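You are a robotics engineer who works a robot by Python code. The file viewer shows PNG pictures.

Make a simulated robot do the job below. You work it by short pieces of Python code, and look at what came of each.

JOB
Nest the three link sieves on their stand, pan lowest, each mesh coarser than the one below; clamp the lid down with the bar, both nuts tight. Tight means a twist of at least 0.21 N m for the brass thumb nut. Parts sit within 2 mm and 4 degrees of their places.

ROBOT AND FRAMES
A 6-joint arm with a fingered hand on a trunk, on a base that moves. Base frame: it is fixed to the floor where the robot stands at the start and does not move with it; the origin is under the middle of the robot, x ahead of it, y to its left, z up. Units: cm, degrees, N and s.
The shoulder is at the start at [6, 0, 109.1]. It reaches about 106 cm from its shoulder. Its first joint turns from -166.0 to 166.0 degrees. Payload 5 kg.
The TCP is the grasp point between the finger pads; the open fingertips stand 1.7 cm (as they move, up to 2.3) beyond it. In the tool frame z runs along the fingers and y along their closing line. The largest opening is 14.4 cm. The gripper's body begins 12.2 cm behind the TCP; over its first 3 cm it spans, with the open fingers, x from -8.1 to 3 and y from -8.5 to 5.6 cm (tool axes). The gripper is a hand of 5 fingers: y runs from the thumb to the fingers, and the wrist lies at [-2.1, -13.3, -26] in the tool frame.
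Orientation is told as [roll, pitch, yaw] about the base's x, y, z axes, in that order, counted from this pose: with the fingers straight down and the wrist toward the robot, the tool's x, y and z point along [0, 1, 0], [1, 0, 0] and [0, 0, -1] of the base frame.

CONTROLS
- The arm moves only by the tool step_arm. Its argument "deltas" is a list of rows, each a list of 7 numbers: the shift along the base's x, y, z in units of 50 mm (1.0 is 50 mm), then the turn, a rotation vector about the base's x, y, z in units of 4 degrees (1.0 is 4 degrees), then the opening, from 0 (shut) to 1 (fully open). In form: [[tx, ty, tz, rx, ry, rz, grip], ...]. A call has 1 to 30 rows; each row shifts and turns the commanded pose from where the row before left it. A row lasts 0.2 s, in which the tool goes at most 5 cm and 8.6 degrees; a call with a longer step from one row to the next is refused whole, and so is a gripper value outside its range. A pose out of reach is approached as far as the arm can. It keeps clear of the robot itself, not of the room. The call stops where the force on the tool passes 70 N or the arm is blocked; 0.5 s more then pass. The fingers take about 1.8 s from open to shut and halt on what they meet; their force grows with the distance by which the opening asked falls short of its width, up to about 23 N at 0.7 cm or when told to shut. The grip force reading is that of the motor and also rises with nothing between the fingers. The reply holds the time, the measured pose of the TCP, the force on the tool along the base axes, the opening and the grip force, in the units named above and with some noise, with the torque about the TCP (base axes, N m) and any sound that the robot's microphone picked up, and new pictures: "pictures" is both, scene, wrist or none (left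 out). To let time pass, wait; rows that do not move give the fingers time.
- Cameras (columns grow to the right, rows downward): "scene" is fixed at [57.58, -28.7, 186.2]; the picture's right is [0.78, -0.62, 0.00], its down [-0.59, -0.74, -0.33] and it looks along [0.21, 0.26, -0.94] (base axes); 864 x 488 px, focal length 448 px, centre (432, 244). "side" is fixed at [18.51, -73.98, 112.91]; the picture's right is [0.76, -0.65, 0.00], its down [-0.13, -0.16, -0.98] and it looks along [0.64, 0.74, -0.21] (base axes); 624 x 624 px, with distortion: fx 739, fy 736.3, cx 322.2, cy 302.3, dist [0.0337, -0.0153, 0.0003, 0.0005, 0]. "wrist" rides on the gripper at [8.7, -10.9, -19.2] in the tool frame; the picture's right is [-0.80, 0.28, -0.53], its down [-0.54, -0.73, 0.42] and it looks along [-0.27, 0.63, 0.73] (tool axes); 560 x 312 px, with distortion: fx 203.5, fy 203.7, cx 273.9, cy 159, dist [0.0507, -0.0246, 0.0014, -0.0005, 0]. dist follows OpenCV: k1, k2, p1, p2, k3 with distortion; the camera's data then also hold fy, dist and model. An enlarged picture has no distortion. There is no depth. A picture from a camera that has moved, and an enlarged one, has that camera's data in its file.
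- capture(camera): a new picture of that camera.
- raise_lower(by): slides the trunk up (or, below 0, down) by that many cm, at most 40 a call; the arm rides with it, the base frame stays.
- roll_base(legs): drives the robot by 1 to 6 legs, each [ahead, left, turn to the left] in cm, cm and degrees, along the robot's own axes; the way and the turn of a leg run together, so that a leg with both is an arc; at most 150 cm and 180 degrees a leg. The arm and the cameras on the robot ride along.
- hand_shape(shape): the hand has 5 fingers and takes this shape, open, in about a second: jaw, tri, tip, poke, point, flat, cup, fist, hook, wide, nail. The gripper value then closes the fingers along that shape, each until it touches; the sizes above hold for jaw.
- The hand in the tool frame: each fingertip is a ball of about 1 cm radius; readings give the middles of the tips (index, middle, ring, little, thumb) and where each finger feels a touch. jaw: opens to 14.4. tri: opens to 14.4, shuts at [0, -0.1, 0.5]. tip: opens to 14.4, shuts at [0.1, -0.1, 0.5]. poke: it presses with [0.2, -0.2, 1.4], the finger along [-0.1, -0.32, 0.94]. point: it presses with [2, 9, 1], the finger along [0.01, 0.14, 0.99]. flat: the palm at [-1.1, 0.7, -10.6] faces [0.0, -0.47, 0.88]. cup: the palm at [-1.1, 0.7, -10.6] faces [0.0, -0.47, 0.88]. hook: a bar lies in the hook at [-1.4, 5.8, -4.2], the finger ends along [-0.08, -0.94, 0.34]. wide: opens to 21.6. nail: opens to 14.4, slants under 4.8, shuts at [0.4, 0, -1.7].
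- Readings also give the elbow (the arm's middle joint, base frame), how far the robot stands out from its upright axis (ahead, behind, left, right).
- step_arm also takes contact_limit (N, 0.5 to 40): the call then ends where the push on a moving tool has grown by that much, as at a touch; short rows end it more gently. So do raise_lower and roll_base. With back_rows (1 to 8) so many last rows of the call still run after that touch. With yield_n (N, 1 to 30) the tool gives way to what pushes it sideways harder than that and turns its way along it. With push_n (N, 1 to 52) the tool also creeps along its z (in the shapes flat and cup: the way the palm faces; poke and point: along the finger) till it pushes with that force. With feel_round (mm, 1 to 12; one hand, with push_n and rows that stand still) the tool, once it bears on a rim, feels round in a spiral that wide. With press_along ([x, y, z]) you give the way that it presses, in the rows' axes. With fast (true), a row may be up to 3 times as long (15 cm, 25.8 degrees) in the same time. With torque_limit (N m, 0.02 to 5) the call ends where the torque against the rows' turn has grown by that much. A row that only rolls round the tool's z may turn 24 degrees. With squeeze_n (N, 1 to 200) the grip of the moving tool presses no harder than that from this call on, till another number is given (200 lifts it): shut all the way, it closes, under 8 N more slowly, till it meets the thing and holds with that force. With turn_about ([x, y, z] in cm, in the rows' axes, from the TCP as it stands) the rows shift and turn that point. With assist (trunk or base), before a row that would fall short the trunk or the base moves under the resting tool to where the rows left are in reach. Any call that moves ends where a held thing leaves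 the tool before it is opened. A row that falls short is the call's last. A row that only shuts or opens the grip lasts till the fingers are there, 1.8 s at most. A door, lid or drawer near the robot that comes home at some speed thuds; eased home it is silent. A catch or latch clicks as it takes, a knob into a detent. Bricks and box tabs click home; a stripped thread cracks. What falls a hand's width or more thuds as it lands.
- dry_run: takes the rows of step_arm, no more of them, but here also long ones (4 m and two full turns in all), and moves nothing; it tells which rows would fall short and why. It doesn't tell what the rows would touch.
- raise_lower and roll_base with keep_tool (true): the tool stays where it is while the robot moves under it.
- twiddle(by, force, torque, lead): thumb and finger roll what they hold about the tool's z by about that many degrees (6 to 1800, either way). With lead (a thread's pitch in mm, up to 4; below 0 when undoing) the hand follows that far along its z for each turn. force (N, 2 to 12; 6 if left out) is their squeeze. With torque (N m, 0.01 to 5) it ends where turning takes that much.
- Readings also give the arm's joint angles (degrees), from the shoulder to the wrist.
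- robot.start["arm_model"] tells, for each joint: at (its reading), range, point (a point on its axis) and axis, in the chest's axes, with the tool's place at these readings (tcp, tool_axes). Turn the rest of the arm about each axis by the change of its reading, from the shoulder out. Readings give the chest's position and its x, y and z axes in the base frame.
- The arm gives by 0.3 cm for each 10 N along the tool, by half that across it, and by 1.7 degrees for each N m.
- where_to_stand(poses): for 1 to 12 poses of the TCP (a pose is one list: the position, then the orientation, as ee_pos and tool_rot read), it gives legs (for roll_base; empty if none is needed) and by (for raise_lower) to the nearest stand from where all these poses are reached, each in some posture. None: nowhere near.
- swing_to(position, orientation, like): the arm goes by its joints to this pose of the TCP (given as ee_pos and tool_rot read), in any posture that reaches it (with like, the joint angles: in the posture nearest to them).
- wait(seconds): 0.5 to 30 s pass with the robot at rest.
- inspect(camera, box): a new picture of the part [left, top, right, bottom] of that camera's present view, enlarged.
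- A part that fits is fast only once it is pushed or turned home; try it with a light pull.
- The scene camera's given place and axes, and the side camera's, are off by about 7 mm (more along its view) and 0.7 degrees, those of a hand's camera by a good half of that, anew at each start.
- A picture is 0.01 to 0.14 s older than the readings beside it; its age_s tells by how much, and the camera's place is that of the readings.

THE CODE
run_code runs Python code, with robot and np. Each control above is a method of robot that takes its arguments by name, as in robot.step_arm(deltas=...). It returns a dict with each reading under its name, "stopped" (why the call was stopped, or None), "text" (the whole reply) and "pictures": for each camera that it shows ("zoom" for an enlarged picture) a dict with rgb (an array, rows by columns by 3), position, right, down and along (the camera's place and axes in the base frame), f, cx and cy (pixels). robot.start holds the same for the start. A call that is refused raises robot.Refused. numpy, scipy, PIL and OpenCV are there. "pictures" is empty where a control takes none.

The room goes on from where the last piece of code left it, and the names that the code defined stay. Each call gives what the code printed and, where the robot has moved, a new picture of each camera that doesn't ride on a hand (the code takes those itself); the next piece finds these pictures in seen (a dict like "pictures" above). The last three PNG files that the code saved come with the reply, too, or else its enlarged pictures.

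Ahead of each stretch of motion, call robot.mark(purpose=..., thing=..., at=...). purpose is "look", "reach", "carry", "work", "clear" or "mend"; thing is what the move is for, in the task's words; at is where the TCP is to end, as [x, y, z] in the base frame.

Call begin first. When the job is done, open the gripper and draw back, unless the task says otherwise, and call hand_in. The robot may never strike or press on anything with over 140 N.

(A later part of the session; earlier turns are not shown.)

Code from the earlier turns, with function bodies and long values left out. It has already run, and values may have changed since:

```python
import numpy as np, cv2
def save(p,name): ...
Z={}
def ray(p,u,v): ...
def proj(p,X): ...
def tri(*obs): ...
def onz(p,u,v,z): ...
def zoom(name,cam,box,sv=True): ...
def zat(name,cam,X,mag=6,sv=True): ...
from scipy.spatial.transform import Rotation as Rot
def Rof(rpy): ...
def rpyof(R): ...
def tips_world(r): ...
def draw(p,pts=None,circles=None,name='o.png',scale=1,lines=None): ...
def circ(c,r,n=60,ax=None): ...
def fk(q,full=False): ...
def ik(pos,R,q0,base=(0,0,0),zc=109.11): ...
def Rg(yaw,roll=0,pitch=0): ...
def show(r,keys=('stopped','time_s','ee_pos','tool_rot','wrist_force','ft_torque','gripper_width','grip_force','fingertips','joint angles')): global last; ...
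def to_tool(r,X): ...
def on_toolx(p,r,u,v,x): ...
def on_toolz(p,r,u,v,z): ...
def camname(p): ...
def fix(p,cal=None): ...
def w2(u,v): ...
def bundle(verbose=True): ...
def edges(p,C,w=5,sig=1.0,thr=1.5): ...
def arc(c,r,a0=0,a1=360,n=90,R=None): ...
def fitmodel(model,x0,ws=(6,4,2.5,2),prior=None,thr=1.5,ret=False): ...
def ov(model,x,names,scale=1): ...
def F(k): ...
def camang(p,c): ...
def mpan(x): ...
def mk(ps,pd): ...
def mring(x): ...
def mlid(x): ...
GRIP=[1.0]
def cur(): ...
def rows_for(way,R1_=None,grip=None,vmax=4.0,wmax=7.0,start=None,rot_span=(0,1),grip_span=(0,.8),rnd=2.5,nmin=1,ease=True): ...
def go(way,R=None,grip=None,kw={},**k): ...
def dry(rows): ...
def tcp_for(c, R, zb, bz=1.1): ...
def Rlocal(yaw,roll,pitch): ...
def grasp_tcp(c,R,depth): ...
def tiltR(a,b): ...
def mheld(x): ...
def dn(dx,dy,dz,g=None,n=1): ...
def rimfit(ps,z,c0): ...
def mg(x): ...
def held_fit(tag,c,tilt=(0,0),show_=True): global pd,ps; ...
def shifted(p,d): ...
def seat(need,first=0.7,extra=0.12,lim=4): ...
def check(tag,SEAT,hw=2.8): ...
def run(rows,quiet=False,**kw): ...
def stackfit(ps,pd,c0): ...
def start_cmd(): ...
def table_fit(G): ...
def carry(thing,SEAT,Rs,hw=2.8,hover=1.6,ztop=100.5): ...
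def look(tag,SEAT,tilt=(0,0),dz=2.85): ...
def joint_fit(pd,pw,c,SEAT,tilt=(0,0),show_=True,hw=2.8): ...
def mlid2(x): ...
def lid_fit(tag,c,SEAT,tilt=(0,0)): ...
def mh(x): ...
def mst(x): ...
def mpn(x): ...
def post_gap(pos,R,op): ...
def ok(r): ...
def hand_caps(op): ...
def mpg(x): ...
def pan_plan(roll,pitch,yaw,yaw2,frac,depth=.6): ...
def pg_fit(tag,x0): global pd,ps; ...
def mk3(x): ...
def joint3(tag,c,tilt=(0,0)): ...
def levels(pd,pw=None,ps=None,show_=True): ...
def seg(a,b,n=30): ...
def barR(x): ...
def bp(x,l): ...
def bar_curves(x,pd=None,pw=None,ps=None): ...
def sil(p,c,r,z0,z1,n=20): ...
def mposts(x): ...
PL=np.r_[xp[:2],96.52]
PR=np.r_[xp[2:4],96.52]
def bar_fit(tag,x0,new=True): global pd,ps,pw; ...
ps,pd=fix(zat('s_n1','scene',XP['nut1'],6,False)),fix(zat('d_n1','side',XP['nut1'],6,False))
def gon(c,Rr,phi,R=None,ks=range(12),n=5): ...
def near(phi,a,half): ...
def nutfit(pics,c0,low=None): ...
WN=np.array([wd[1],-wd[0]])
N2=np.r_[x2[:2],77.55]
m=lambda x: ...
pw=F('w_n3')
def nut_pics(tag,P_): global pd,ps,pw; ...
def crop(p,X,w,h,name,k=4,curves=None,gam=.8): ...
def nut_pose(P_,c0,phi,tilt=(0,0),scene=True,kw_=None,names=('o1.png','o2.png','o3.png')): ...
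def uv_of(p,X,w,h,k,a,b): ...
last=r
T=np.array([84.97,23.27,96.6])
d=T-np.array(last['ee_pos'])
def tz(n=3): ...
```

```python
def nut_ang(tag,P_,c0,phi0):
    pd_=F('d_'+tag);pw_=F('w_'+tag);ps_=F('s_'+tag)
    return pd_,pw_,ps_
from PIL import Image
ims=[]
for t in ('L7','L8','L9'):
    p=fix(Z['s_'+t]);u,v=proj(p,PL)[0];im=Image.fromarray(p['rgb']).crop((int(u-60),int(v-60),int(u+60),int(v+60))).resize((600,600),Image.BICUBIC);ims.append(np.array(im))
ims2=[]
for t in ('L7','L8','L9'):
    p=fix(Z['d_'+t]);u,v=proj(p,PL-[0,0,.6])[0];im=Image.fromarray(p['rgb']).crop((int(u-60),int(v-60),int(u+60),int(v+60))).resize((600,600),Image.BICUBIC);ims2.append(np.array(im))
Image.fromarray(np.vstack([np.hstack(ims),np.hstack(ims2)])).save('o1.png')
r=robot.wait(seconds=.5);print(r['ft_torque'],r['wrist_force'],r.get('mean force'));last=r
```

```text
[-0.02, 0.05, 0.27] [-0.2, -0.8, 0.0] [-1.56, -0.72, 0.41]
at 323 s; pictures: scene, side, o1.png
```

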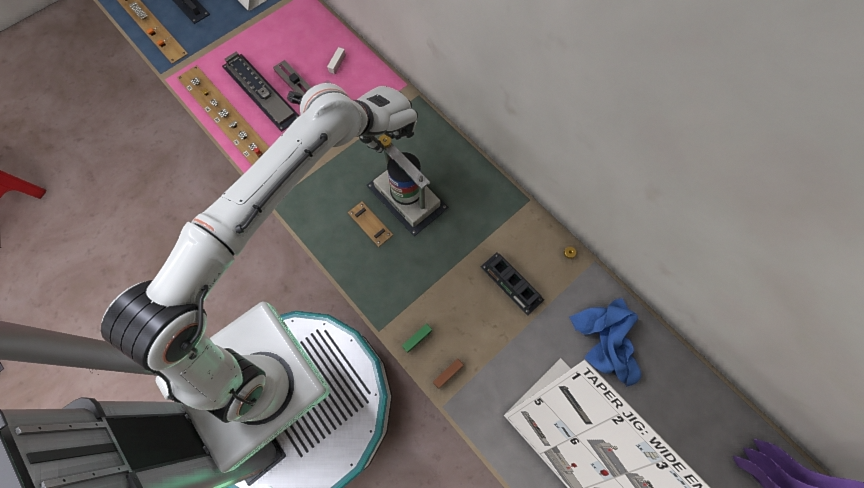

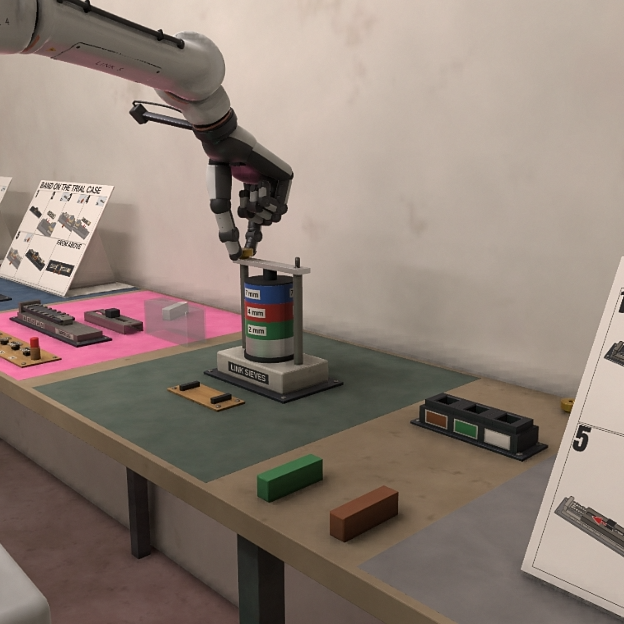

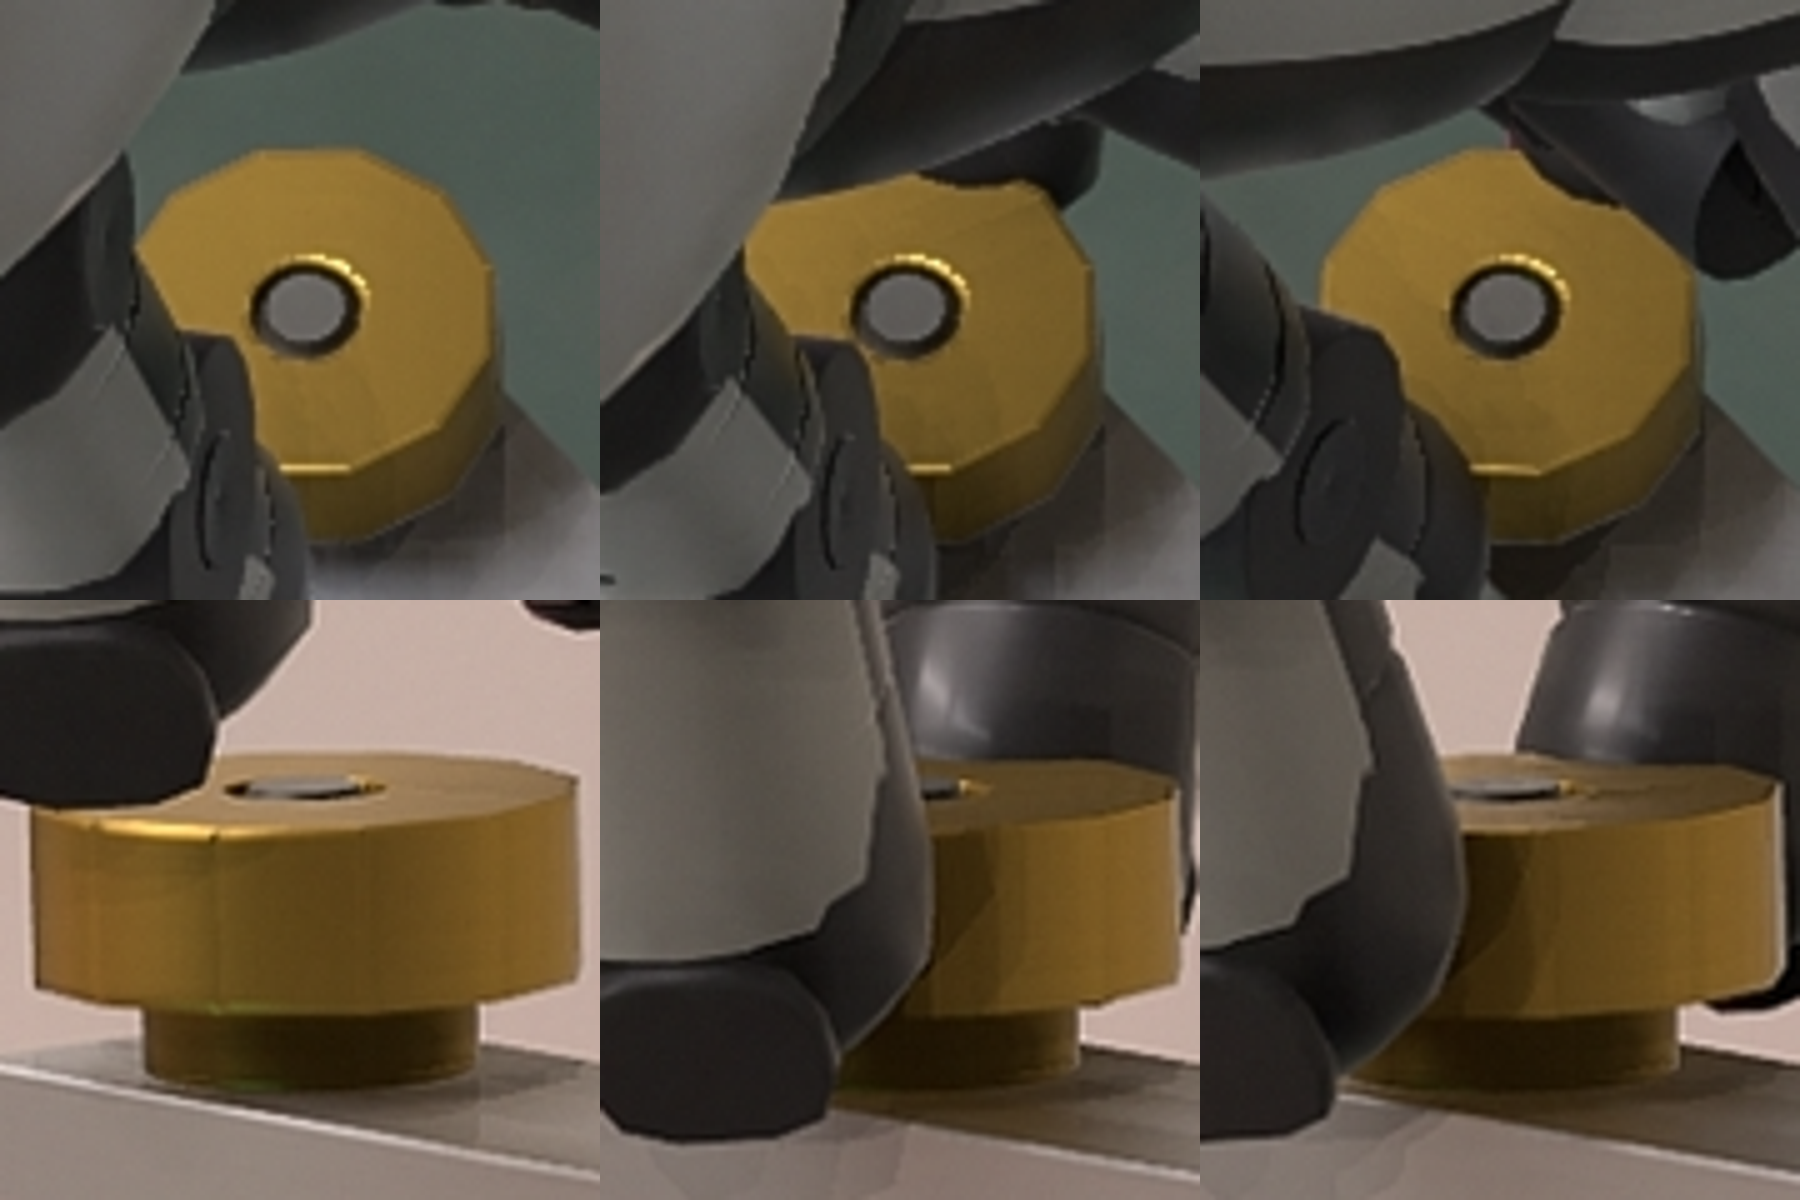

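```python
def Rlean(yaw,lean):
    R=Rof([0,0,yaw]);return R@Rot.from_rotvec(np.radians([0,lean,0])).as_matrix()
print(Rlean(-65,6)[:,2], WN if 'WN' in globals() else None, N2)
R2=Rlean(-65,6)
wn=np.array([1,.055,0]);wn/=np.linalg.norm(wn)
parts={'cam':([8.7,-10.9,-19.2],1.8),'pip':([1,5.2,-5.5],1.15),'kn':([1.6,3.2,-11.5],1.2),'midpip':([-1.2,5.8,-6.5],1.15),'tip':([0,3.2,.5],1.1)}
for yaw,lean in((-60,0),(-65,6),(-62,5),(-69,9)):
    R=Rlean(yaw,lean);print(yaw,lean,{k:round(float((R@np.array(v[0]))@wn+v[1]),2) for k,v in parts.items()})
p0=np.array(last['ee_pos'],float)
H2=np.array([108.33,-22.19,80.1])
way=[p0+[0,0,4.5],[92,4,102],[103.5,-20.5,88],H2]
GRIP[0]=.33
rows=rows_for(way,R2,.29,rot_span=(.1,.75),rnd=5);print(len(rows))
print(robot.dry_run(deltas=rows+dn(0,0,-2.4,g=.29))['text'])
```

```text
[ 0.09  0.04 -0.99] [1.   0.05] [108.33 -22.18  77.55]
-60 0 {'cam': 4.64, 'pip': 4.39, 'kn': 4.07, 'midpip': 2.7, 'tip': 2.55}
-65 6 {'cam': 3.91, 'pip': 3.47, 'kn': 2.75, 'midpip': 1.57, 'tip': 2.34}
-62 5 {'cam': 3.56, 'pip': 3.8, 'kn': 3.08, 'midpip': 1.99, 'tip': 2.48}
-69 9 {'cam': 3.78, 'pip': 2.87, 'kn': 1.97, 'midpip': 0.83, 'tip': 2.16}
20
every row is in reach
fingertips at the last pose, as now bent (base frame): [[109.2, -23.9, 77.0], [106.2, -22.7, 85.6], [103.9, -23.5, 86.4], [102.3, -24.0, 86.9], [107.1, -20.2, 77.1]]
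at 323 s; pictures: scene, side
```

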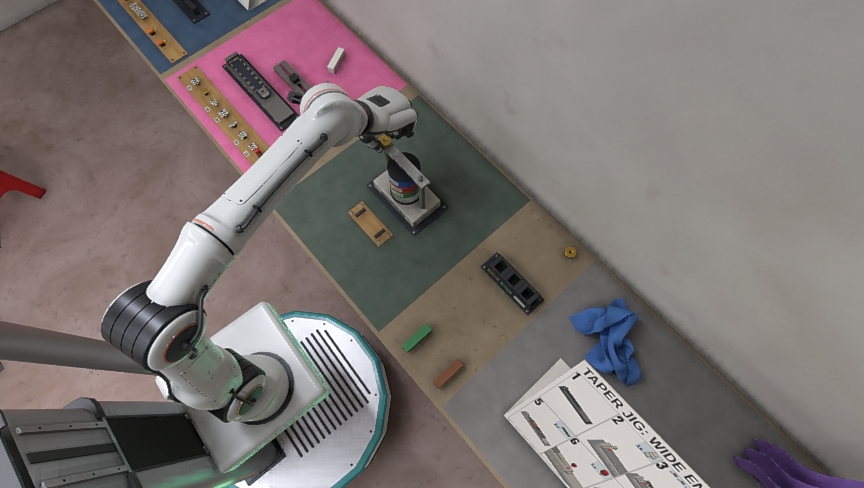

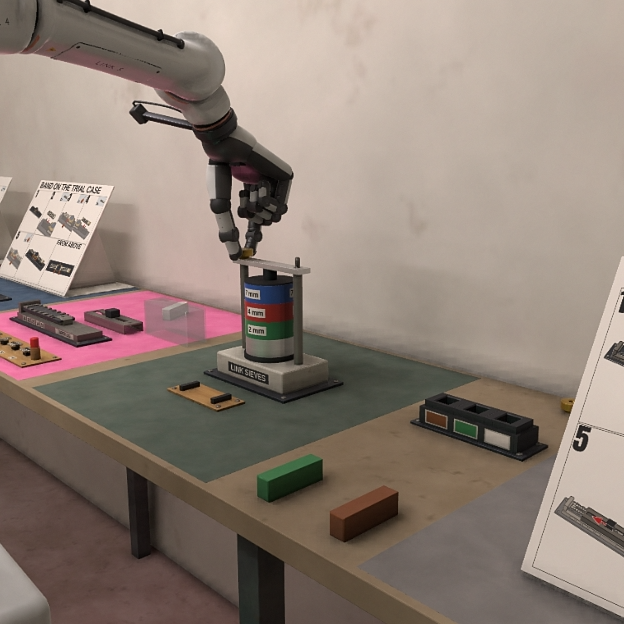

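```python
robot.mark(purpose='clear',thing='left brass thumb nut',at=[85,23.4,101])
ok(run([[0,0,0,0,0,0,.33]]*2))
assert last['grip_force']<1 and last['gripper_width']>4
R2=Rlean(-65,7)
H2=np.array([108.27,-22.21,80.2])
robot.mark(purpose='reach',thing='right brass thumb nut',at=[108.27,-22.21,77.86])
p0=start_cmd()[0]
way=[p0+[0,0,5.5],[92,4,102],[103.5,-20.5,88],H2]
rows=rows_for(way,R2,.29,start=start_cmd(),rot_span=(.1,.75),rnd=4,vmax=3.5)
print(np.round(p0+np.cumsum(np.array(rows)[:,:3],0)*5,1)[:8])
ok(run(rows))
pw=fix(zoom('w_N2','wrist',[220,165,320,245],False))
ps=fix(zat('s_N2','scene',N2,4,False))
pf=robot.capture(camera='wrist')['pictures']['wrist'];Z['wf_N2']=pf
draw(pw,None,[gon(N2,1.49,5.6,np.eye(3))[:,0]],'o1.png',2)
draw(ps,None,[],'o2.png',1.5)
draw(fix(pf),None,[],'o3.png',2)
```

```text
{'stopped': None, 'time_s': 324.4, 'ee_pos': [85.01, 23.44, 96.73], 'tool_rot': [0.1, -0.4, 15.9], 'wrist_force': [0.7, -0.2, 0.0], 'ft_torque': [-0.03, -0.01, 0.0], 'gripper_width': 4.71, 'grip_force': 0.1}
  >> ['mean force: [-0.32, -0.4, 0.24]', "joints allow a turn about the tool's z of: [100.0, -100.0]"]
   err [ 0.03  0.02 -0.03]
[[ 85.   23.4  98.1]
 [ 85.1  23.2 100.7]
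 [ 86.1  20.5 102.2]
 [ 87.2  17.4 102.2]
 [ 88.3  14.2 102.1]
 [ 89.5  11.1 102.1]
 [ 90.6   7.9 102. ]
 [ 91.8   4.8 101.7]]
{'stopped': None, 'time_s': 329.8, 'ee_pos': [108.25, -22.16, 80.06], 'tool_rot': [7.1, 0.1, -65.3], 'wrist_force': [0.0, 0.0, 0.4], 'ft_torque': [-0.02, 0.03, -0.03], 'gripper_width': 4.15, 'grip_force': 0.0}
  >> ["joints allow a turn about the tool's z of: [10.0, -90.0]"]
   err [ 0.01  0.07 -0.17]
at 330 s; pictures: scene, side, o1.png, o2.png, o3.png
```

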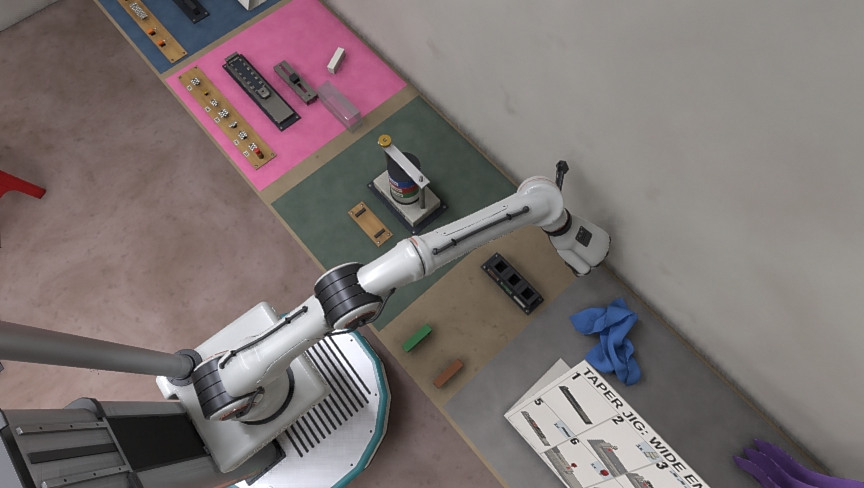

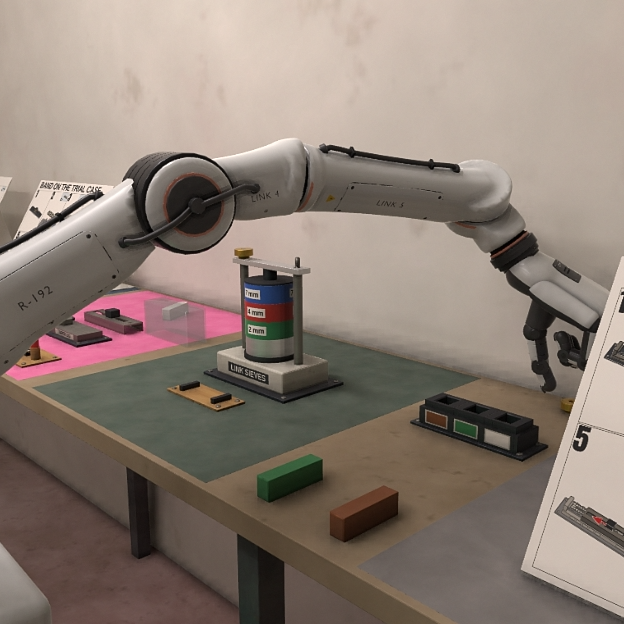

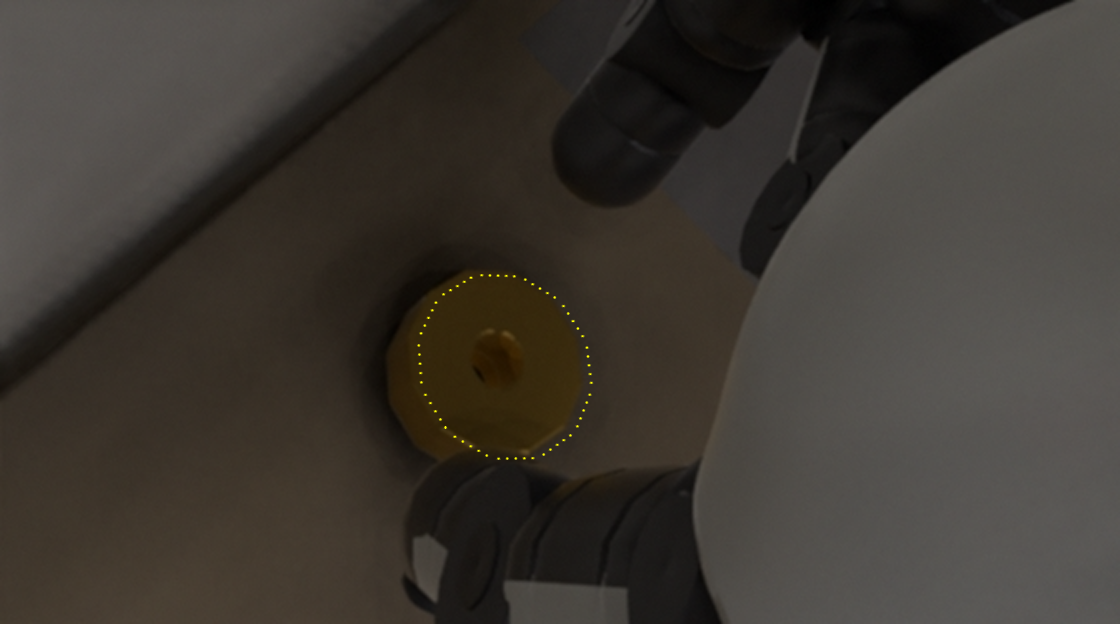

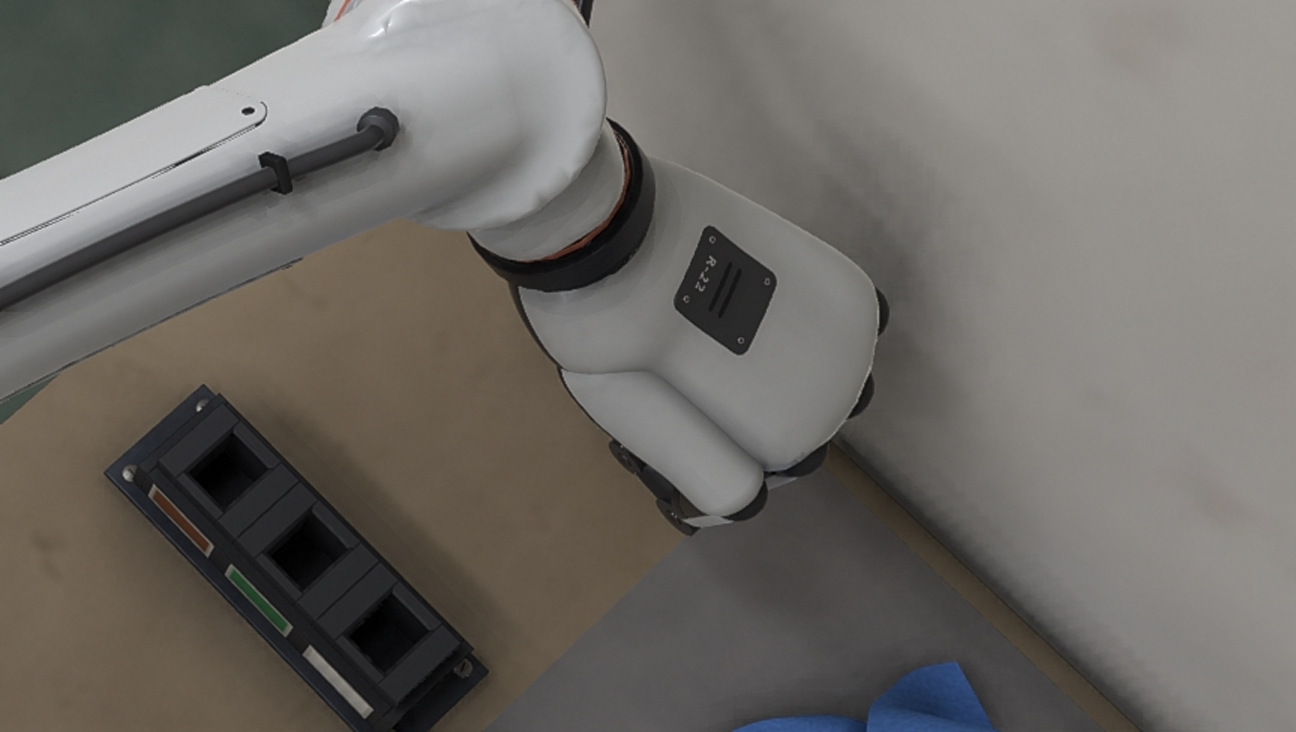

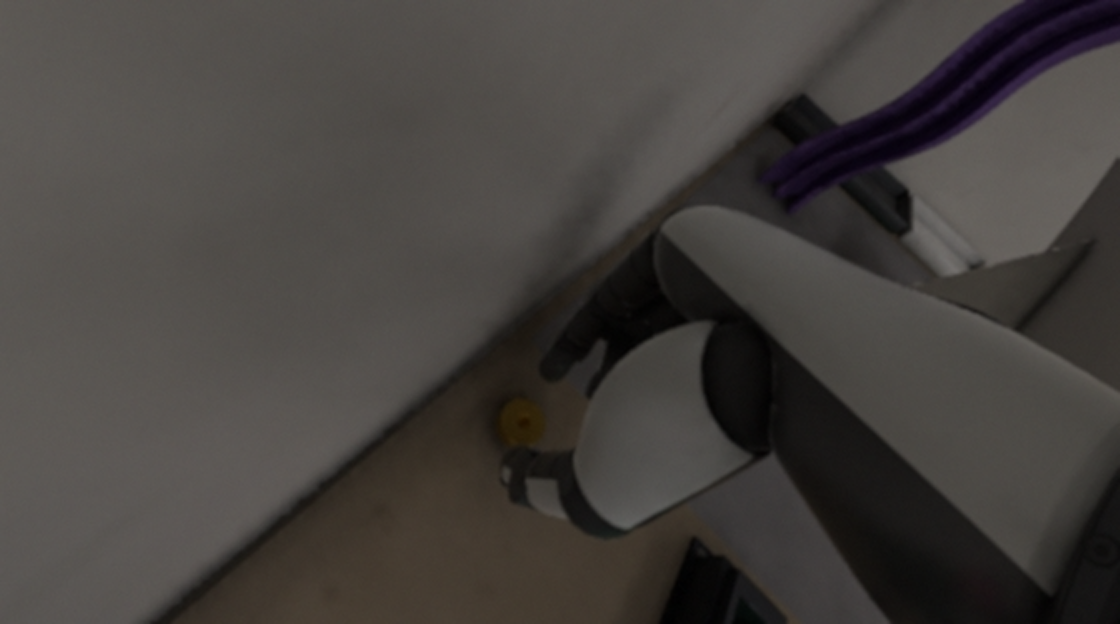

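```python
print(onz(pw,497.5/2,360/2,77.55))
pwb=dict(pw);pwb['rgb']=np.clip(pw['rgb'].astype(float)*3,0,255).astype(np.uint8)
aw=camang(pw,N2)
def m(x):
    c=np.r_[x[:2],77.55];I=np.eye(3)
    return [(pwb,arc(c,.42,n=24)),(pwb,gon(c,1.49,x[2],I,ks=near(5.6,aw+200,100))),(pwb,gon(c-[0,0,.98],1.49,x[2],I,ks=near(5.6,aw-15,50)))]
c0=onz(pw,497.5/2,360/2,77.55)
x,e_,n_=fitmodel(m,np.r_[c0[:2],5.6],ws=(4,3,2,1.5),prior=[.3,.3,8]);print(x,e_,n_)
N2w=np.r_[x[:2],77.55]
draw(pwb,None,[C[:,0] for p,C in m(x)],'o1.png',2)
pd=fix(zat('d_N2','side',N2+[0,0,2],6,False))
T=tips_world(last)[[0,4]];print(T)
crop(pd,N2+[-1,1,2],300,300,'o2.png',curves=[gon(N2,1.49,5.6,np.eye(3))[:,0],T])
```

```text
[108.46 -22.11  77.55]
[108.49 -22.09   5.47] 0.24 79
[[109.58 -25.03  79.52]
 [106.91 -19.21  79.68]]
at 330 s; pictures: o1.png, o2.png
```

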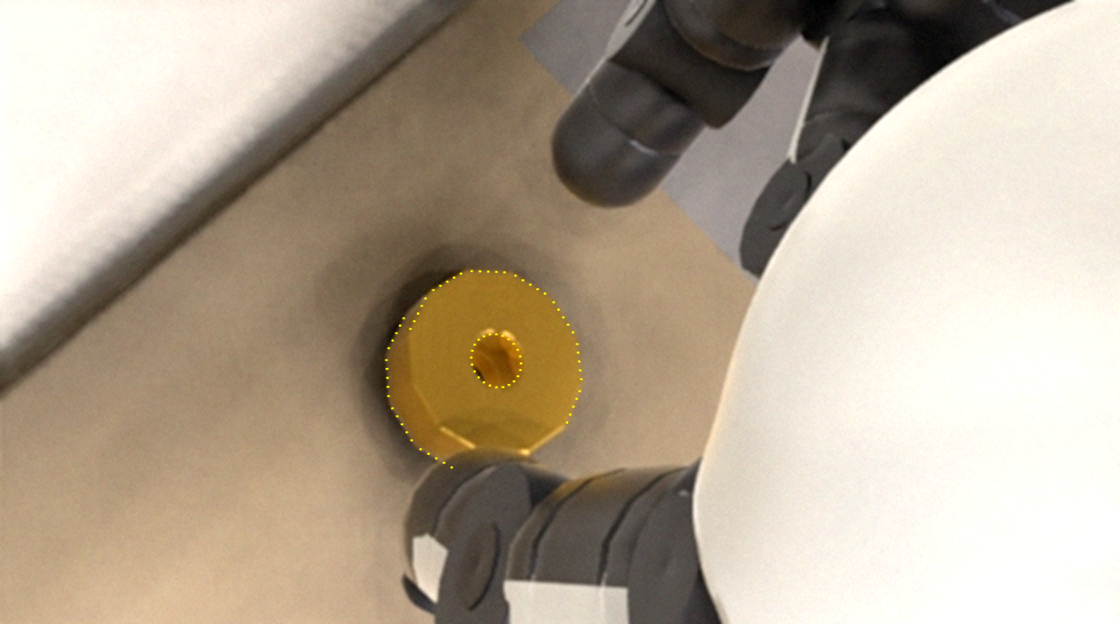

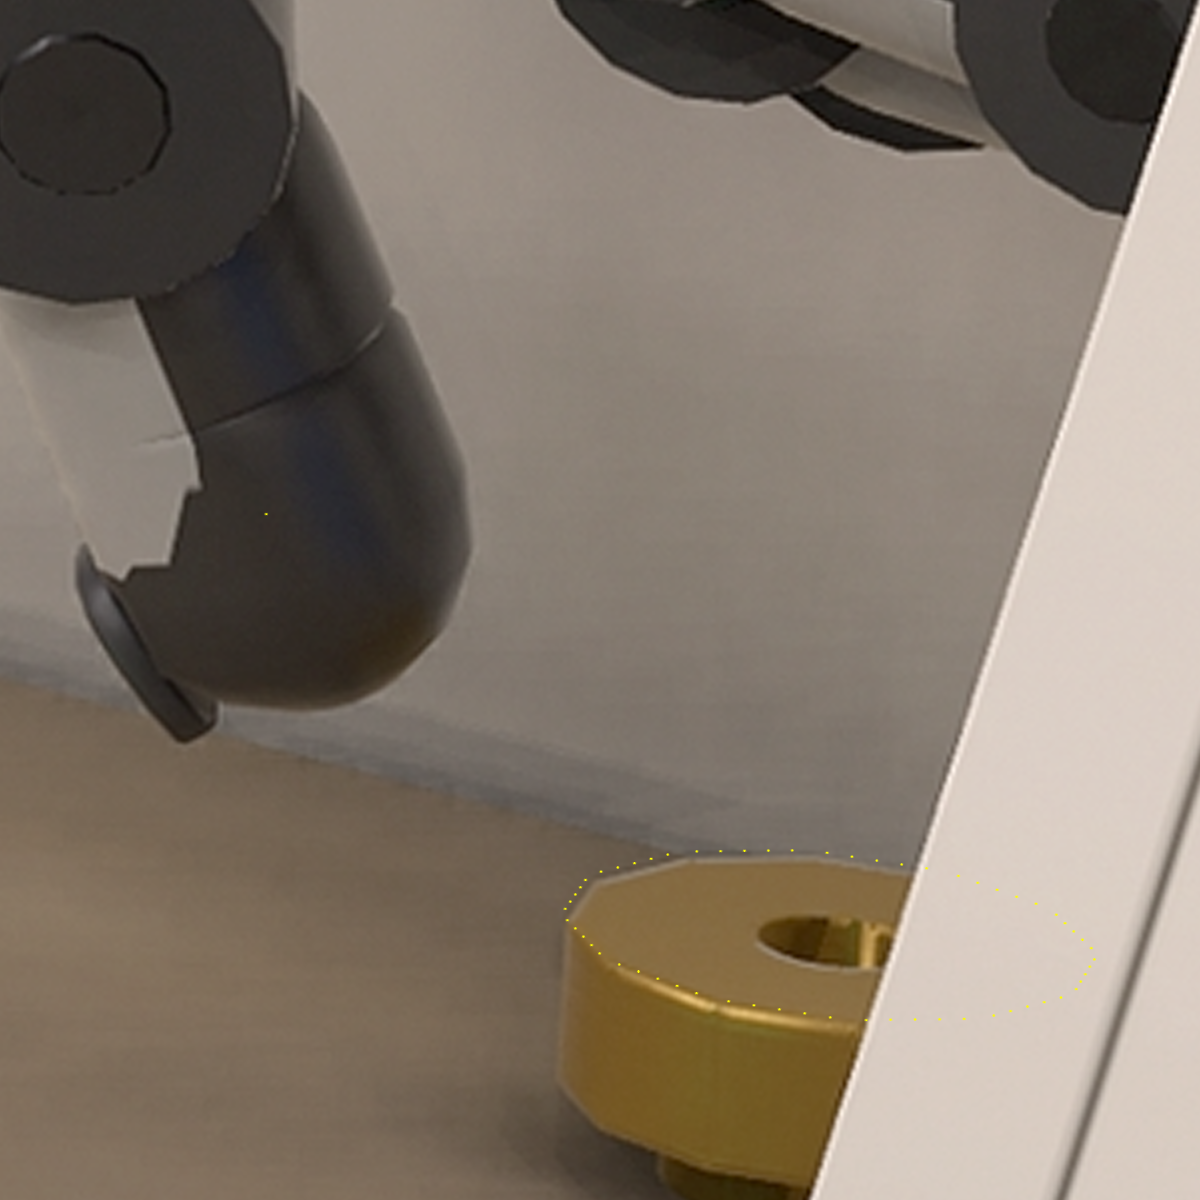

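```python
T=np.array([108.43,-22.13,77.6]);s=start_cmd()[0];s=(s+np.array(last['ee_pos']))/2;d=T-s;print(d)
rows=dn(d[0],d[1],-.7)+dn(0,0,-1.0,n=2)+dn(0,0,d[2]+1.7,n=4)
r=run(rows,contact_limit=3)
print(tips_world(last)[[0,4]])
pw=fix(zoom('w_N2b','wrist',[220,165,320,245],False));pwb=dict(pw);pwb['rgb']=np.clip(pw['rgb'].astype(float)*3,0,255).astype(np.uint8)
draw(pwb,None,[gon(N2w,1.49,5.5,np.eye(3))[:,0]],'o1.png',2)
pd=fix(zat('d_N2b','side',N2+[0,0,2],6,False))
crop(pd,N2+[-1,1,1],300,300,'o2.png')
```

```text
[ 0.18  0.04 -2.5 ]
{'stopped': "stopped in row 7: the force on the tool changed by as much as was asked; the commanded pose now lies on the row's line, as far along as the tool got", 'time_s': 332.0, 'ee_pos': [108.45, -22.21, 77.68], 'tool_rot': [7.1, 0.1, -65.3], 'wrist_force': [-1.2, 0.0, 0.2], 'ft_torque': [0.03, 0.0, 0.02], 'gripper_width': 4.31, 'grip_force': 0.1}
  >> ['touch: [-, -, -, -, [-0.78, -3.48, 1.67]]', "joints allow a turn about the tool's z of: [10.0, -90.0]", "stopped in row 7: the force on the tool changed by as much as was asked; the commanded pose now lies on the row's line, as far along as the tool got"]
[[109.71 -24.9   77.15]
 [107.11 -19.26  77.3 ]]
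at 332 s; pictures: scene, side, o1.png, o2.png
```

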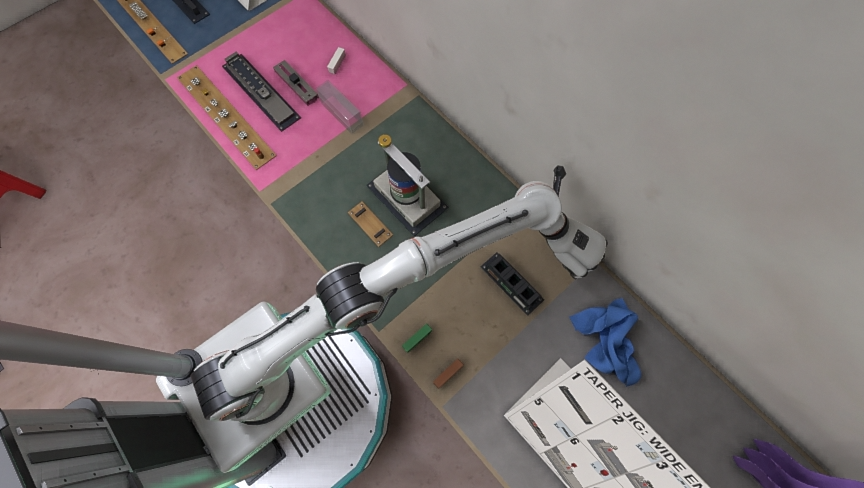

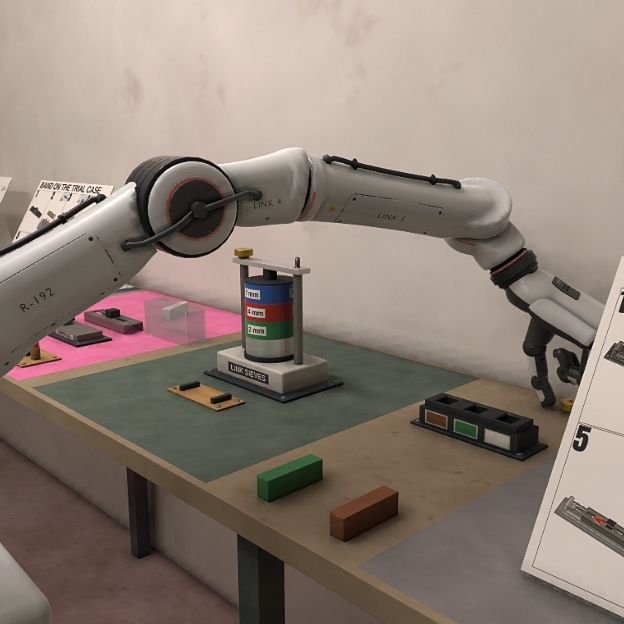

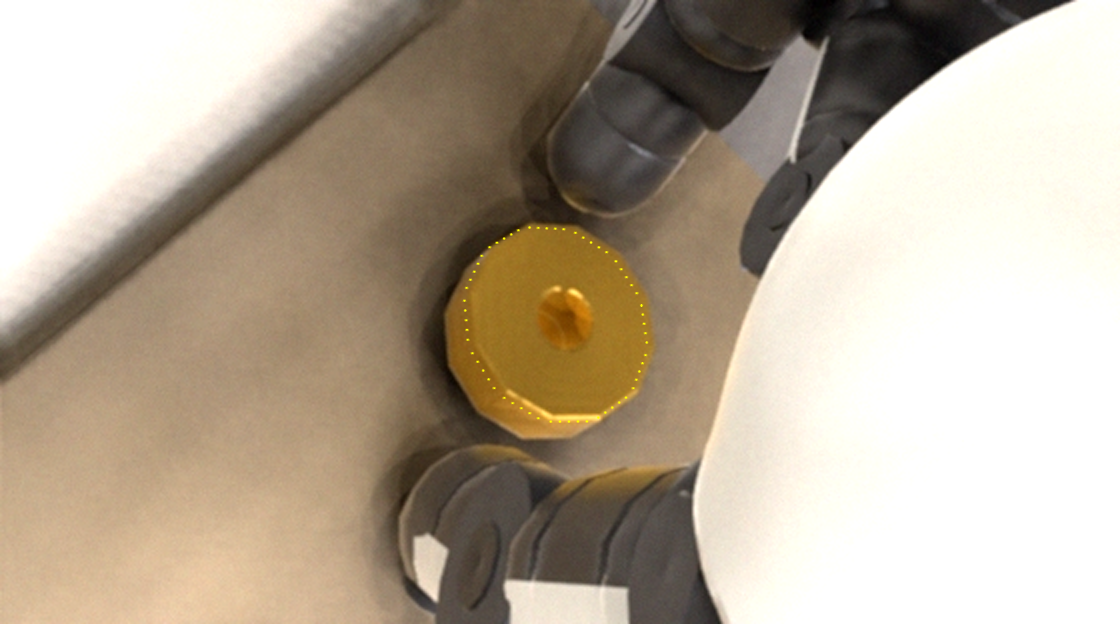

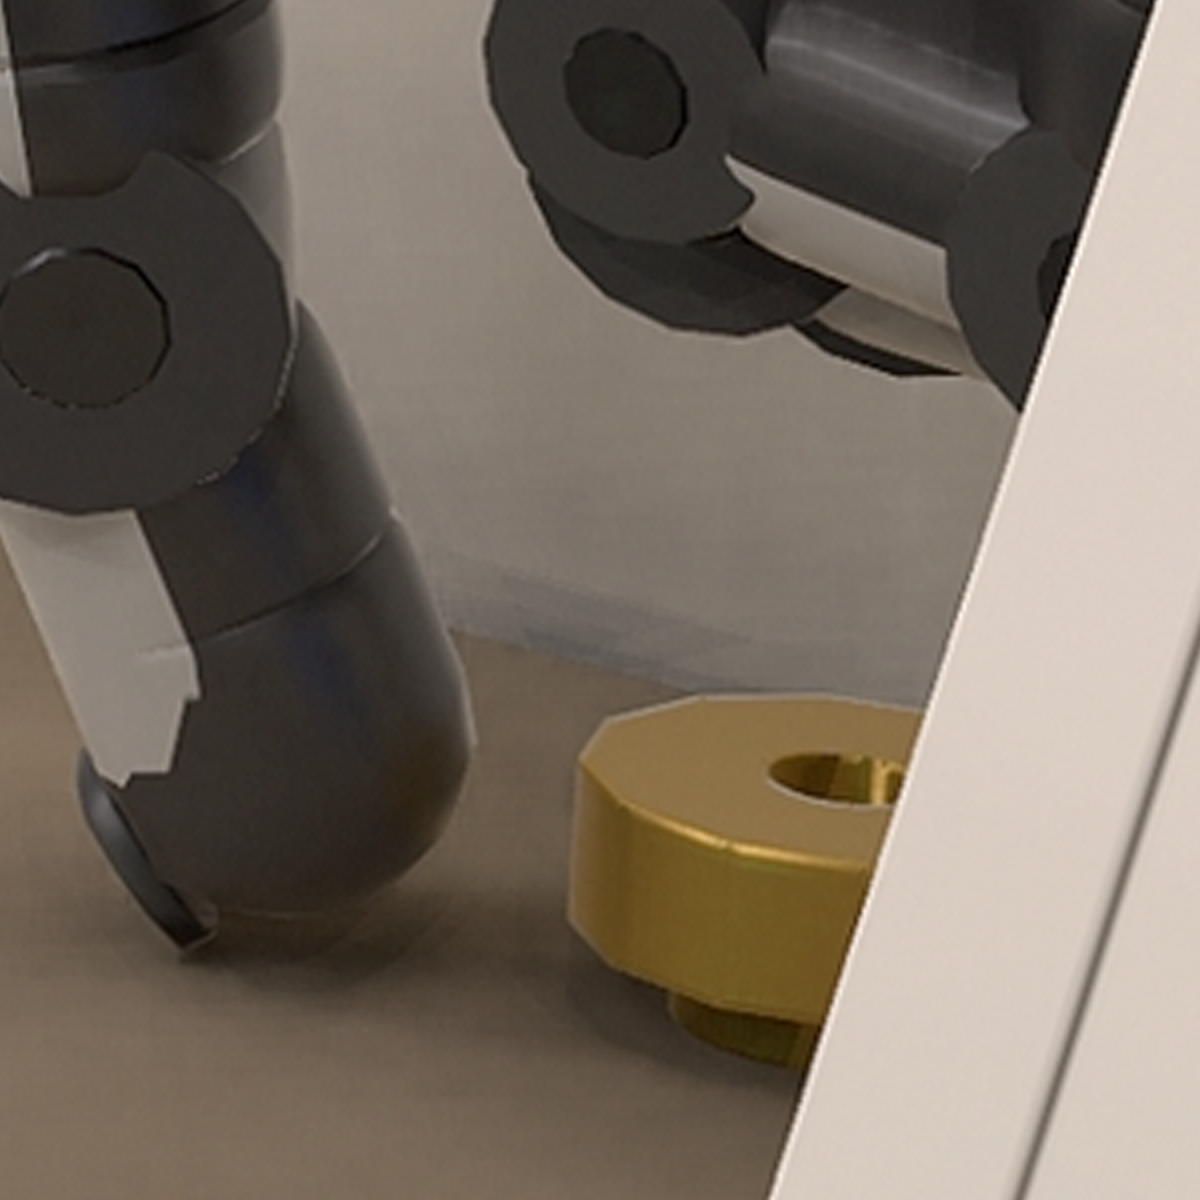

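```python
ok(run([[0,0,0,0,0,0,0]]*2,squeeze_n=9,push_n=3))
print(last['fingertips'][0],last['fingertips'][4],last.get('touch'))
assert 2.0<last['gripper_width']<3.2
robot.mark(purpose='carry',thing='right brass thumb nut',at=[85.69,10.39,97.2])
ok(run(dn(-.1,0,.8)+dn(-1.2,.3,1.6,n=2)))
print(last['fingertips'][0],last['fingertips'][4],last.get('touch'))
pw=fix(zoom('w_N2c','wrist',[220,165,320,245],False));pwb=dict(pw);pwb['rgb']=np.clip(pw['rgb'].astype(float)*3,0,255).astype(np.uint8)
draw(pwb,None,[],'o1.png',2)
pd=fix(zat('d_N2c','side',np.array(last['ee_pos']),6,False))
crop(pd,np.array(last['ee_pos'])+[0,0,-.5],300,300,'o2.png')
```

```text
{'stopped': None, 'time_s': 334.1, 'ee_pos': [108.42, -22.25, 77.66], 'tool_rot': [7.1, -0.1, -65.3], 'wrist_force': [-1.3, -2.1, 2.8], 'ft_torque': [-0.08, -0.06, -0.02], 'gripper_width': 2.11, 'grip_force': 9.4}
  >> ['mean force: [-0.98, -1.08, 3.55]', 'touch: [[0.11, 1.55, 0.86], -, -, -, [-0.07, -1.44, 0.48]]', "joints allow a turn about the tool's z of: [10.0, -90.0]"]
[0.13, 2.04, 0.62] [-0.06, -2.36, 0.45] [[0.11, 1.55, 0.86], None, None, None, [-0.07, -1.44, 0.48]]
{'stopped': None, 'time_s': 335.2, 'ee_pos': [107.06, -21.88, 80.11], 'tool_rot': [7.1, 0.0, -65.2], 'wrist_force': [0.7, -0.1, -0.2], 'ft_torque': [0.0, 0.01, 0.01], 'gripper_width': 2.08, 'grip_force': 9.4}
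  >> ['touch: [[0.13, 1.28, 0.57], -, -, -, [0.03, -1.53, 0.39]]', "joints allow a turn about the tool's z of: [20.0, -100.0]"]
   err [-0.06  0.07  0.05]
[0.13, 2.04, 0.62] [-0.06, -2.36, 0.45] [[0.13, 1.28, 0.57], None, None, None, [0.03, -1.53, 0.39]]
at 335 s; pictures: scene, side, o1.png, o2.png
```

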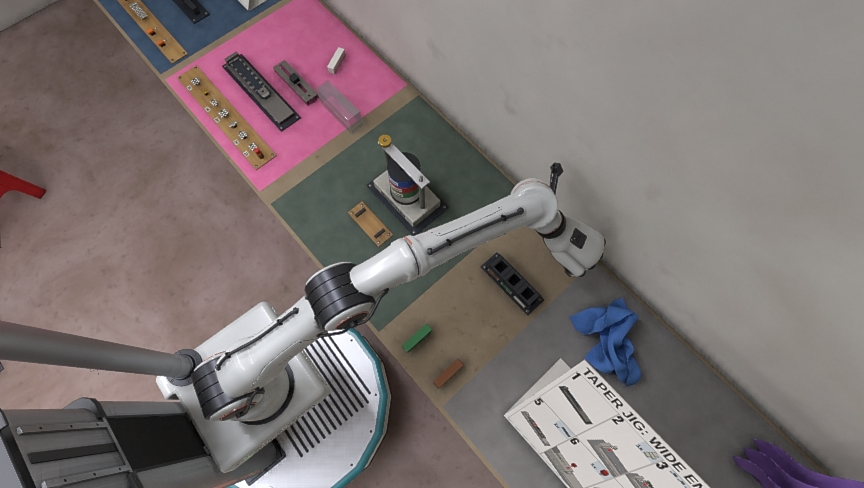

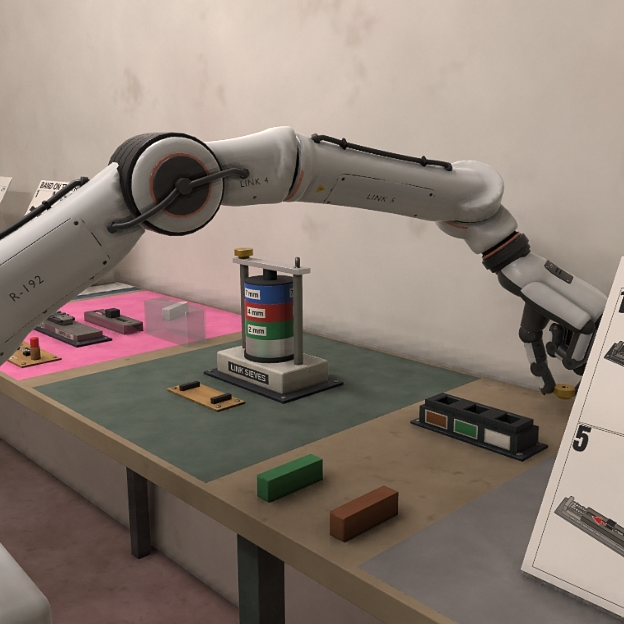

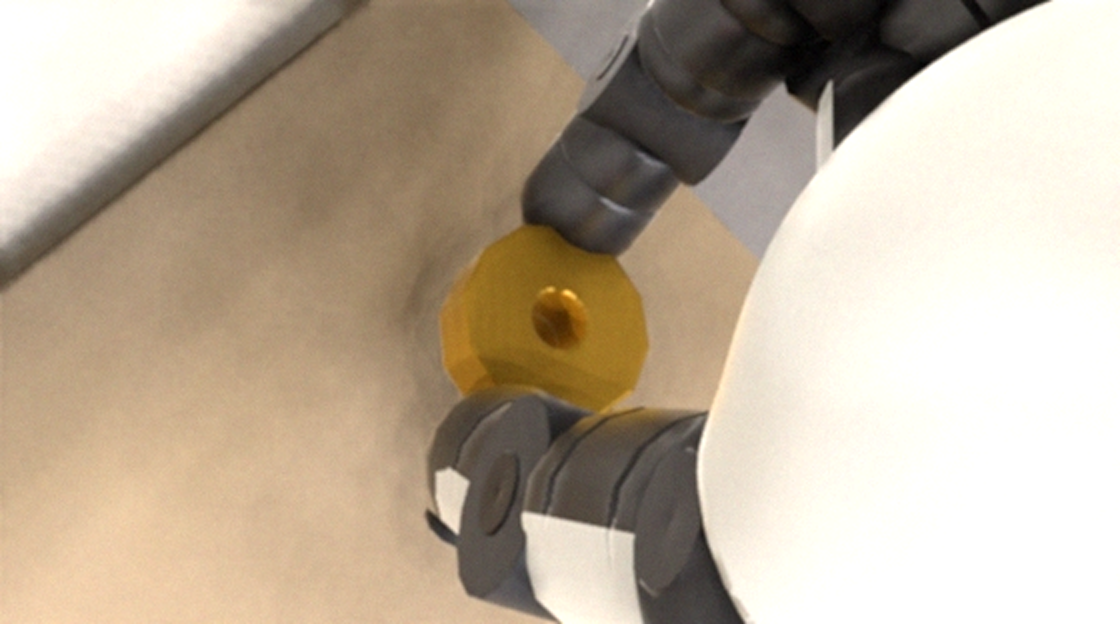

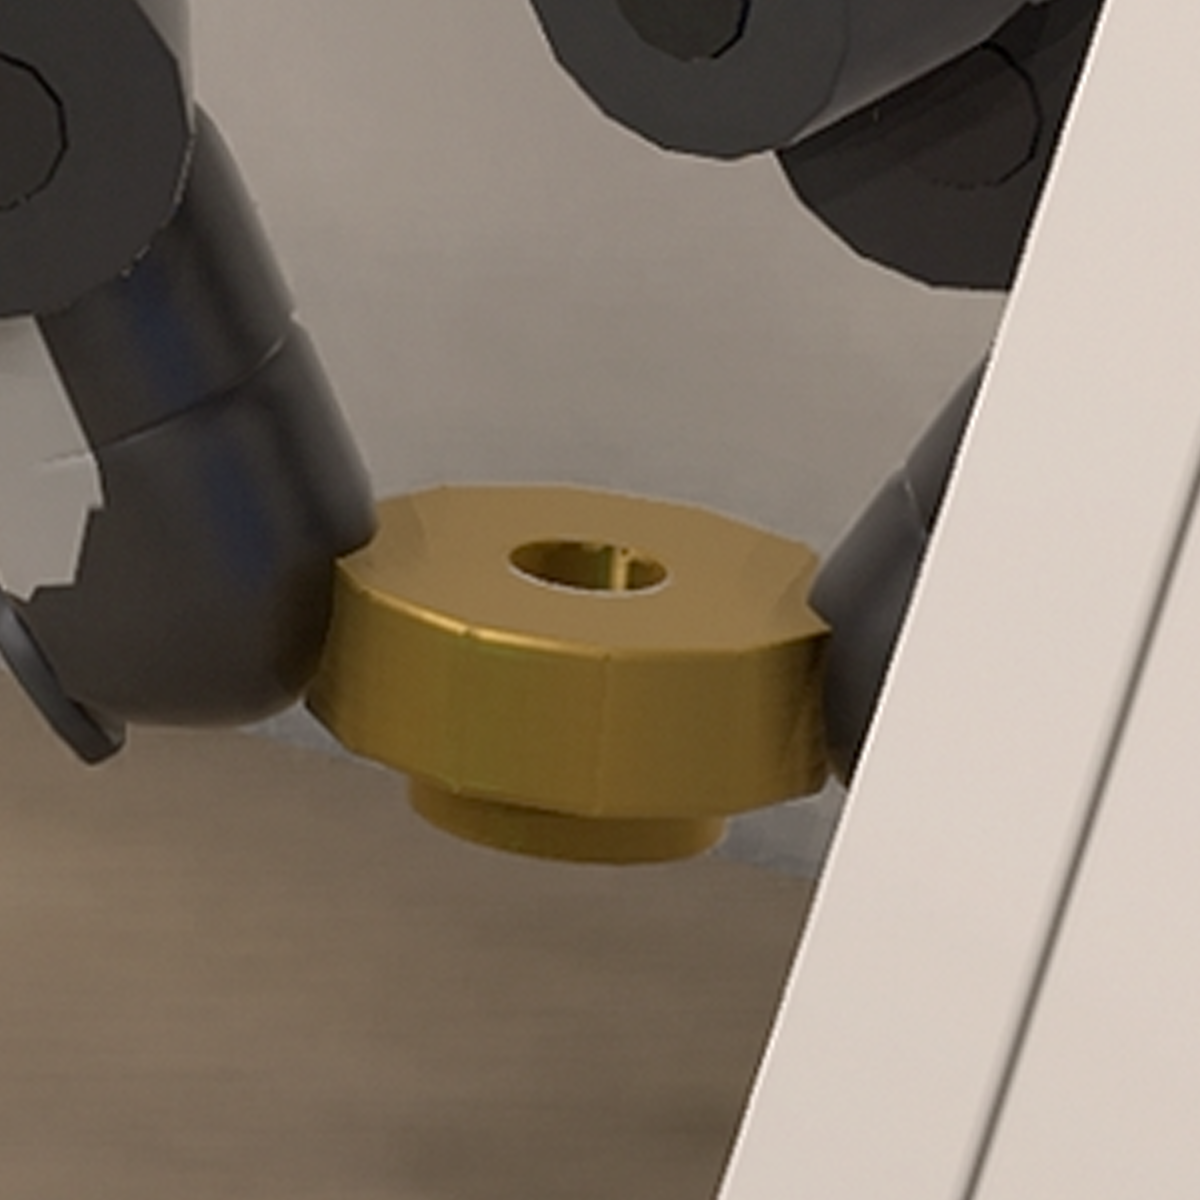

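```python
R3=Rlean(13,7)
way=[[101,-19,88],[89.5,3,102],[85.75,10.45,101.2],[85.72,10.42,99.0]]
rows=rows_for(way,R3,0,start=start_cmd(),rot_span=(.15,.85),rnd=4,vmax=3.2);print(len(rows))
print(np.round(start_cmd()[0]+np.cumsum(np.array(rows)[:,:3],0)*5,1)[-8:])
t=robot.dry_run(deltas=rows)['text'];print(t);assert 'every row' in t
ok(run(rows))
nut_pics('R1',PR)
x,d=nut_pose(PR,np.array(last['ee_pos'])+[0,0,-.1],28)
```

```text
18
[[ 92.8  -3.3  98. ]
 [ 91.6  -1.   99.4]
 [ 90.4   1.3 100.8]
 [ 89.1   3.9 101.6]
 [ 87.7   6.5 101.6]
 [ 86.4   9.2 101.2]
 [ 85.7  10.4 100. ]
 [ 85.7  10.4  99. ]]
every row is in reach
fingertips at the last pose, as now bent (base frame): [[87.7, 11.0, 98.3], [85.9, 8.1, 107.1], [86.1, 5.6, 107.7], [86.4, 3.9, 108.2], [83.4, 9.8, 98.5]]
{'stopped': None, 'time_s': 339.8, 'ee_pos': [85.85, 10.4, 99.0], 'tool_rot': [7.3, -0.2, 13.2], 'wrist_force': [0.5, -0.4, -0.4], 'ft_torque': [0.02, 0.01, 0.0], 'gripper_width': 2.19, 'grip_force': 8.8}
  >> ['touch: [[-0.01, 1.31, 0.52], -, -, -, [0.09, -1.48, 0.37]]', "joints allow a turn about the tool's z of: [110.0, -100.0]"]
   err [0.07 0.05 0.05]
nut [85.75 10.32 98.94  4.54 -1.04 24.33 -0.   -0.14] 0.41 201
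bore mouth - stud top [0.09 0.05 0.94]
at 340 s; pictures: scene, side, o1.png, o2.png, o3.png
```

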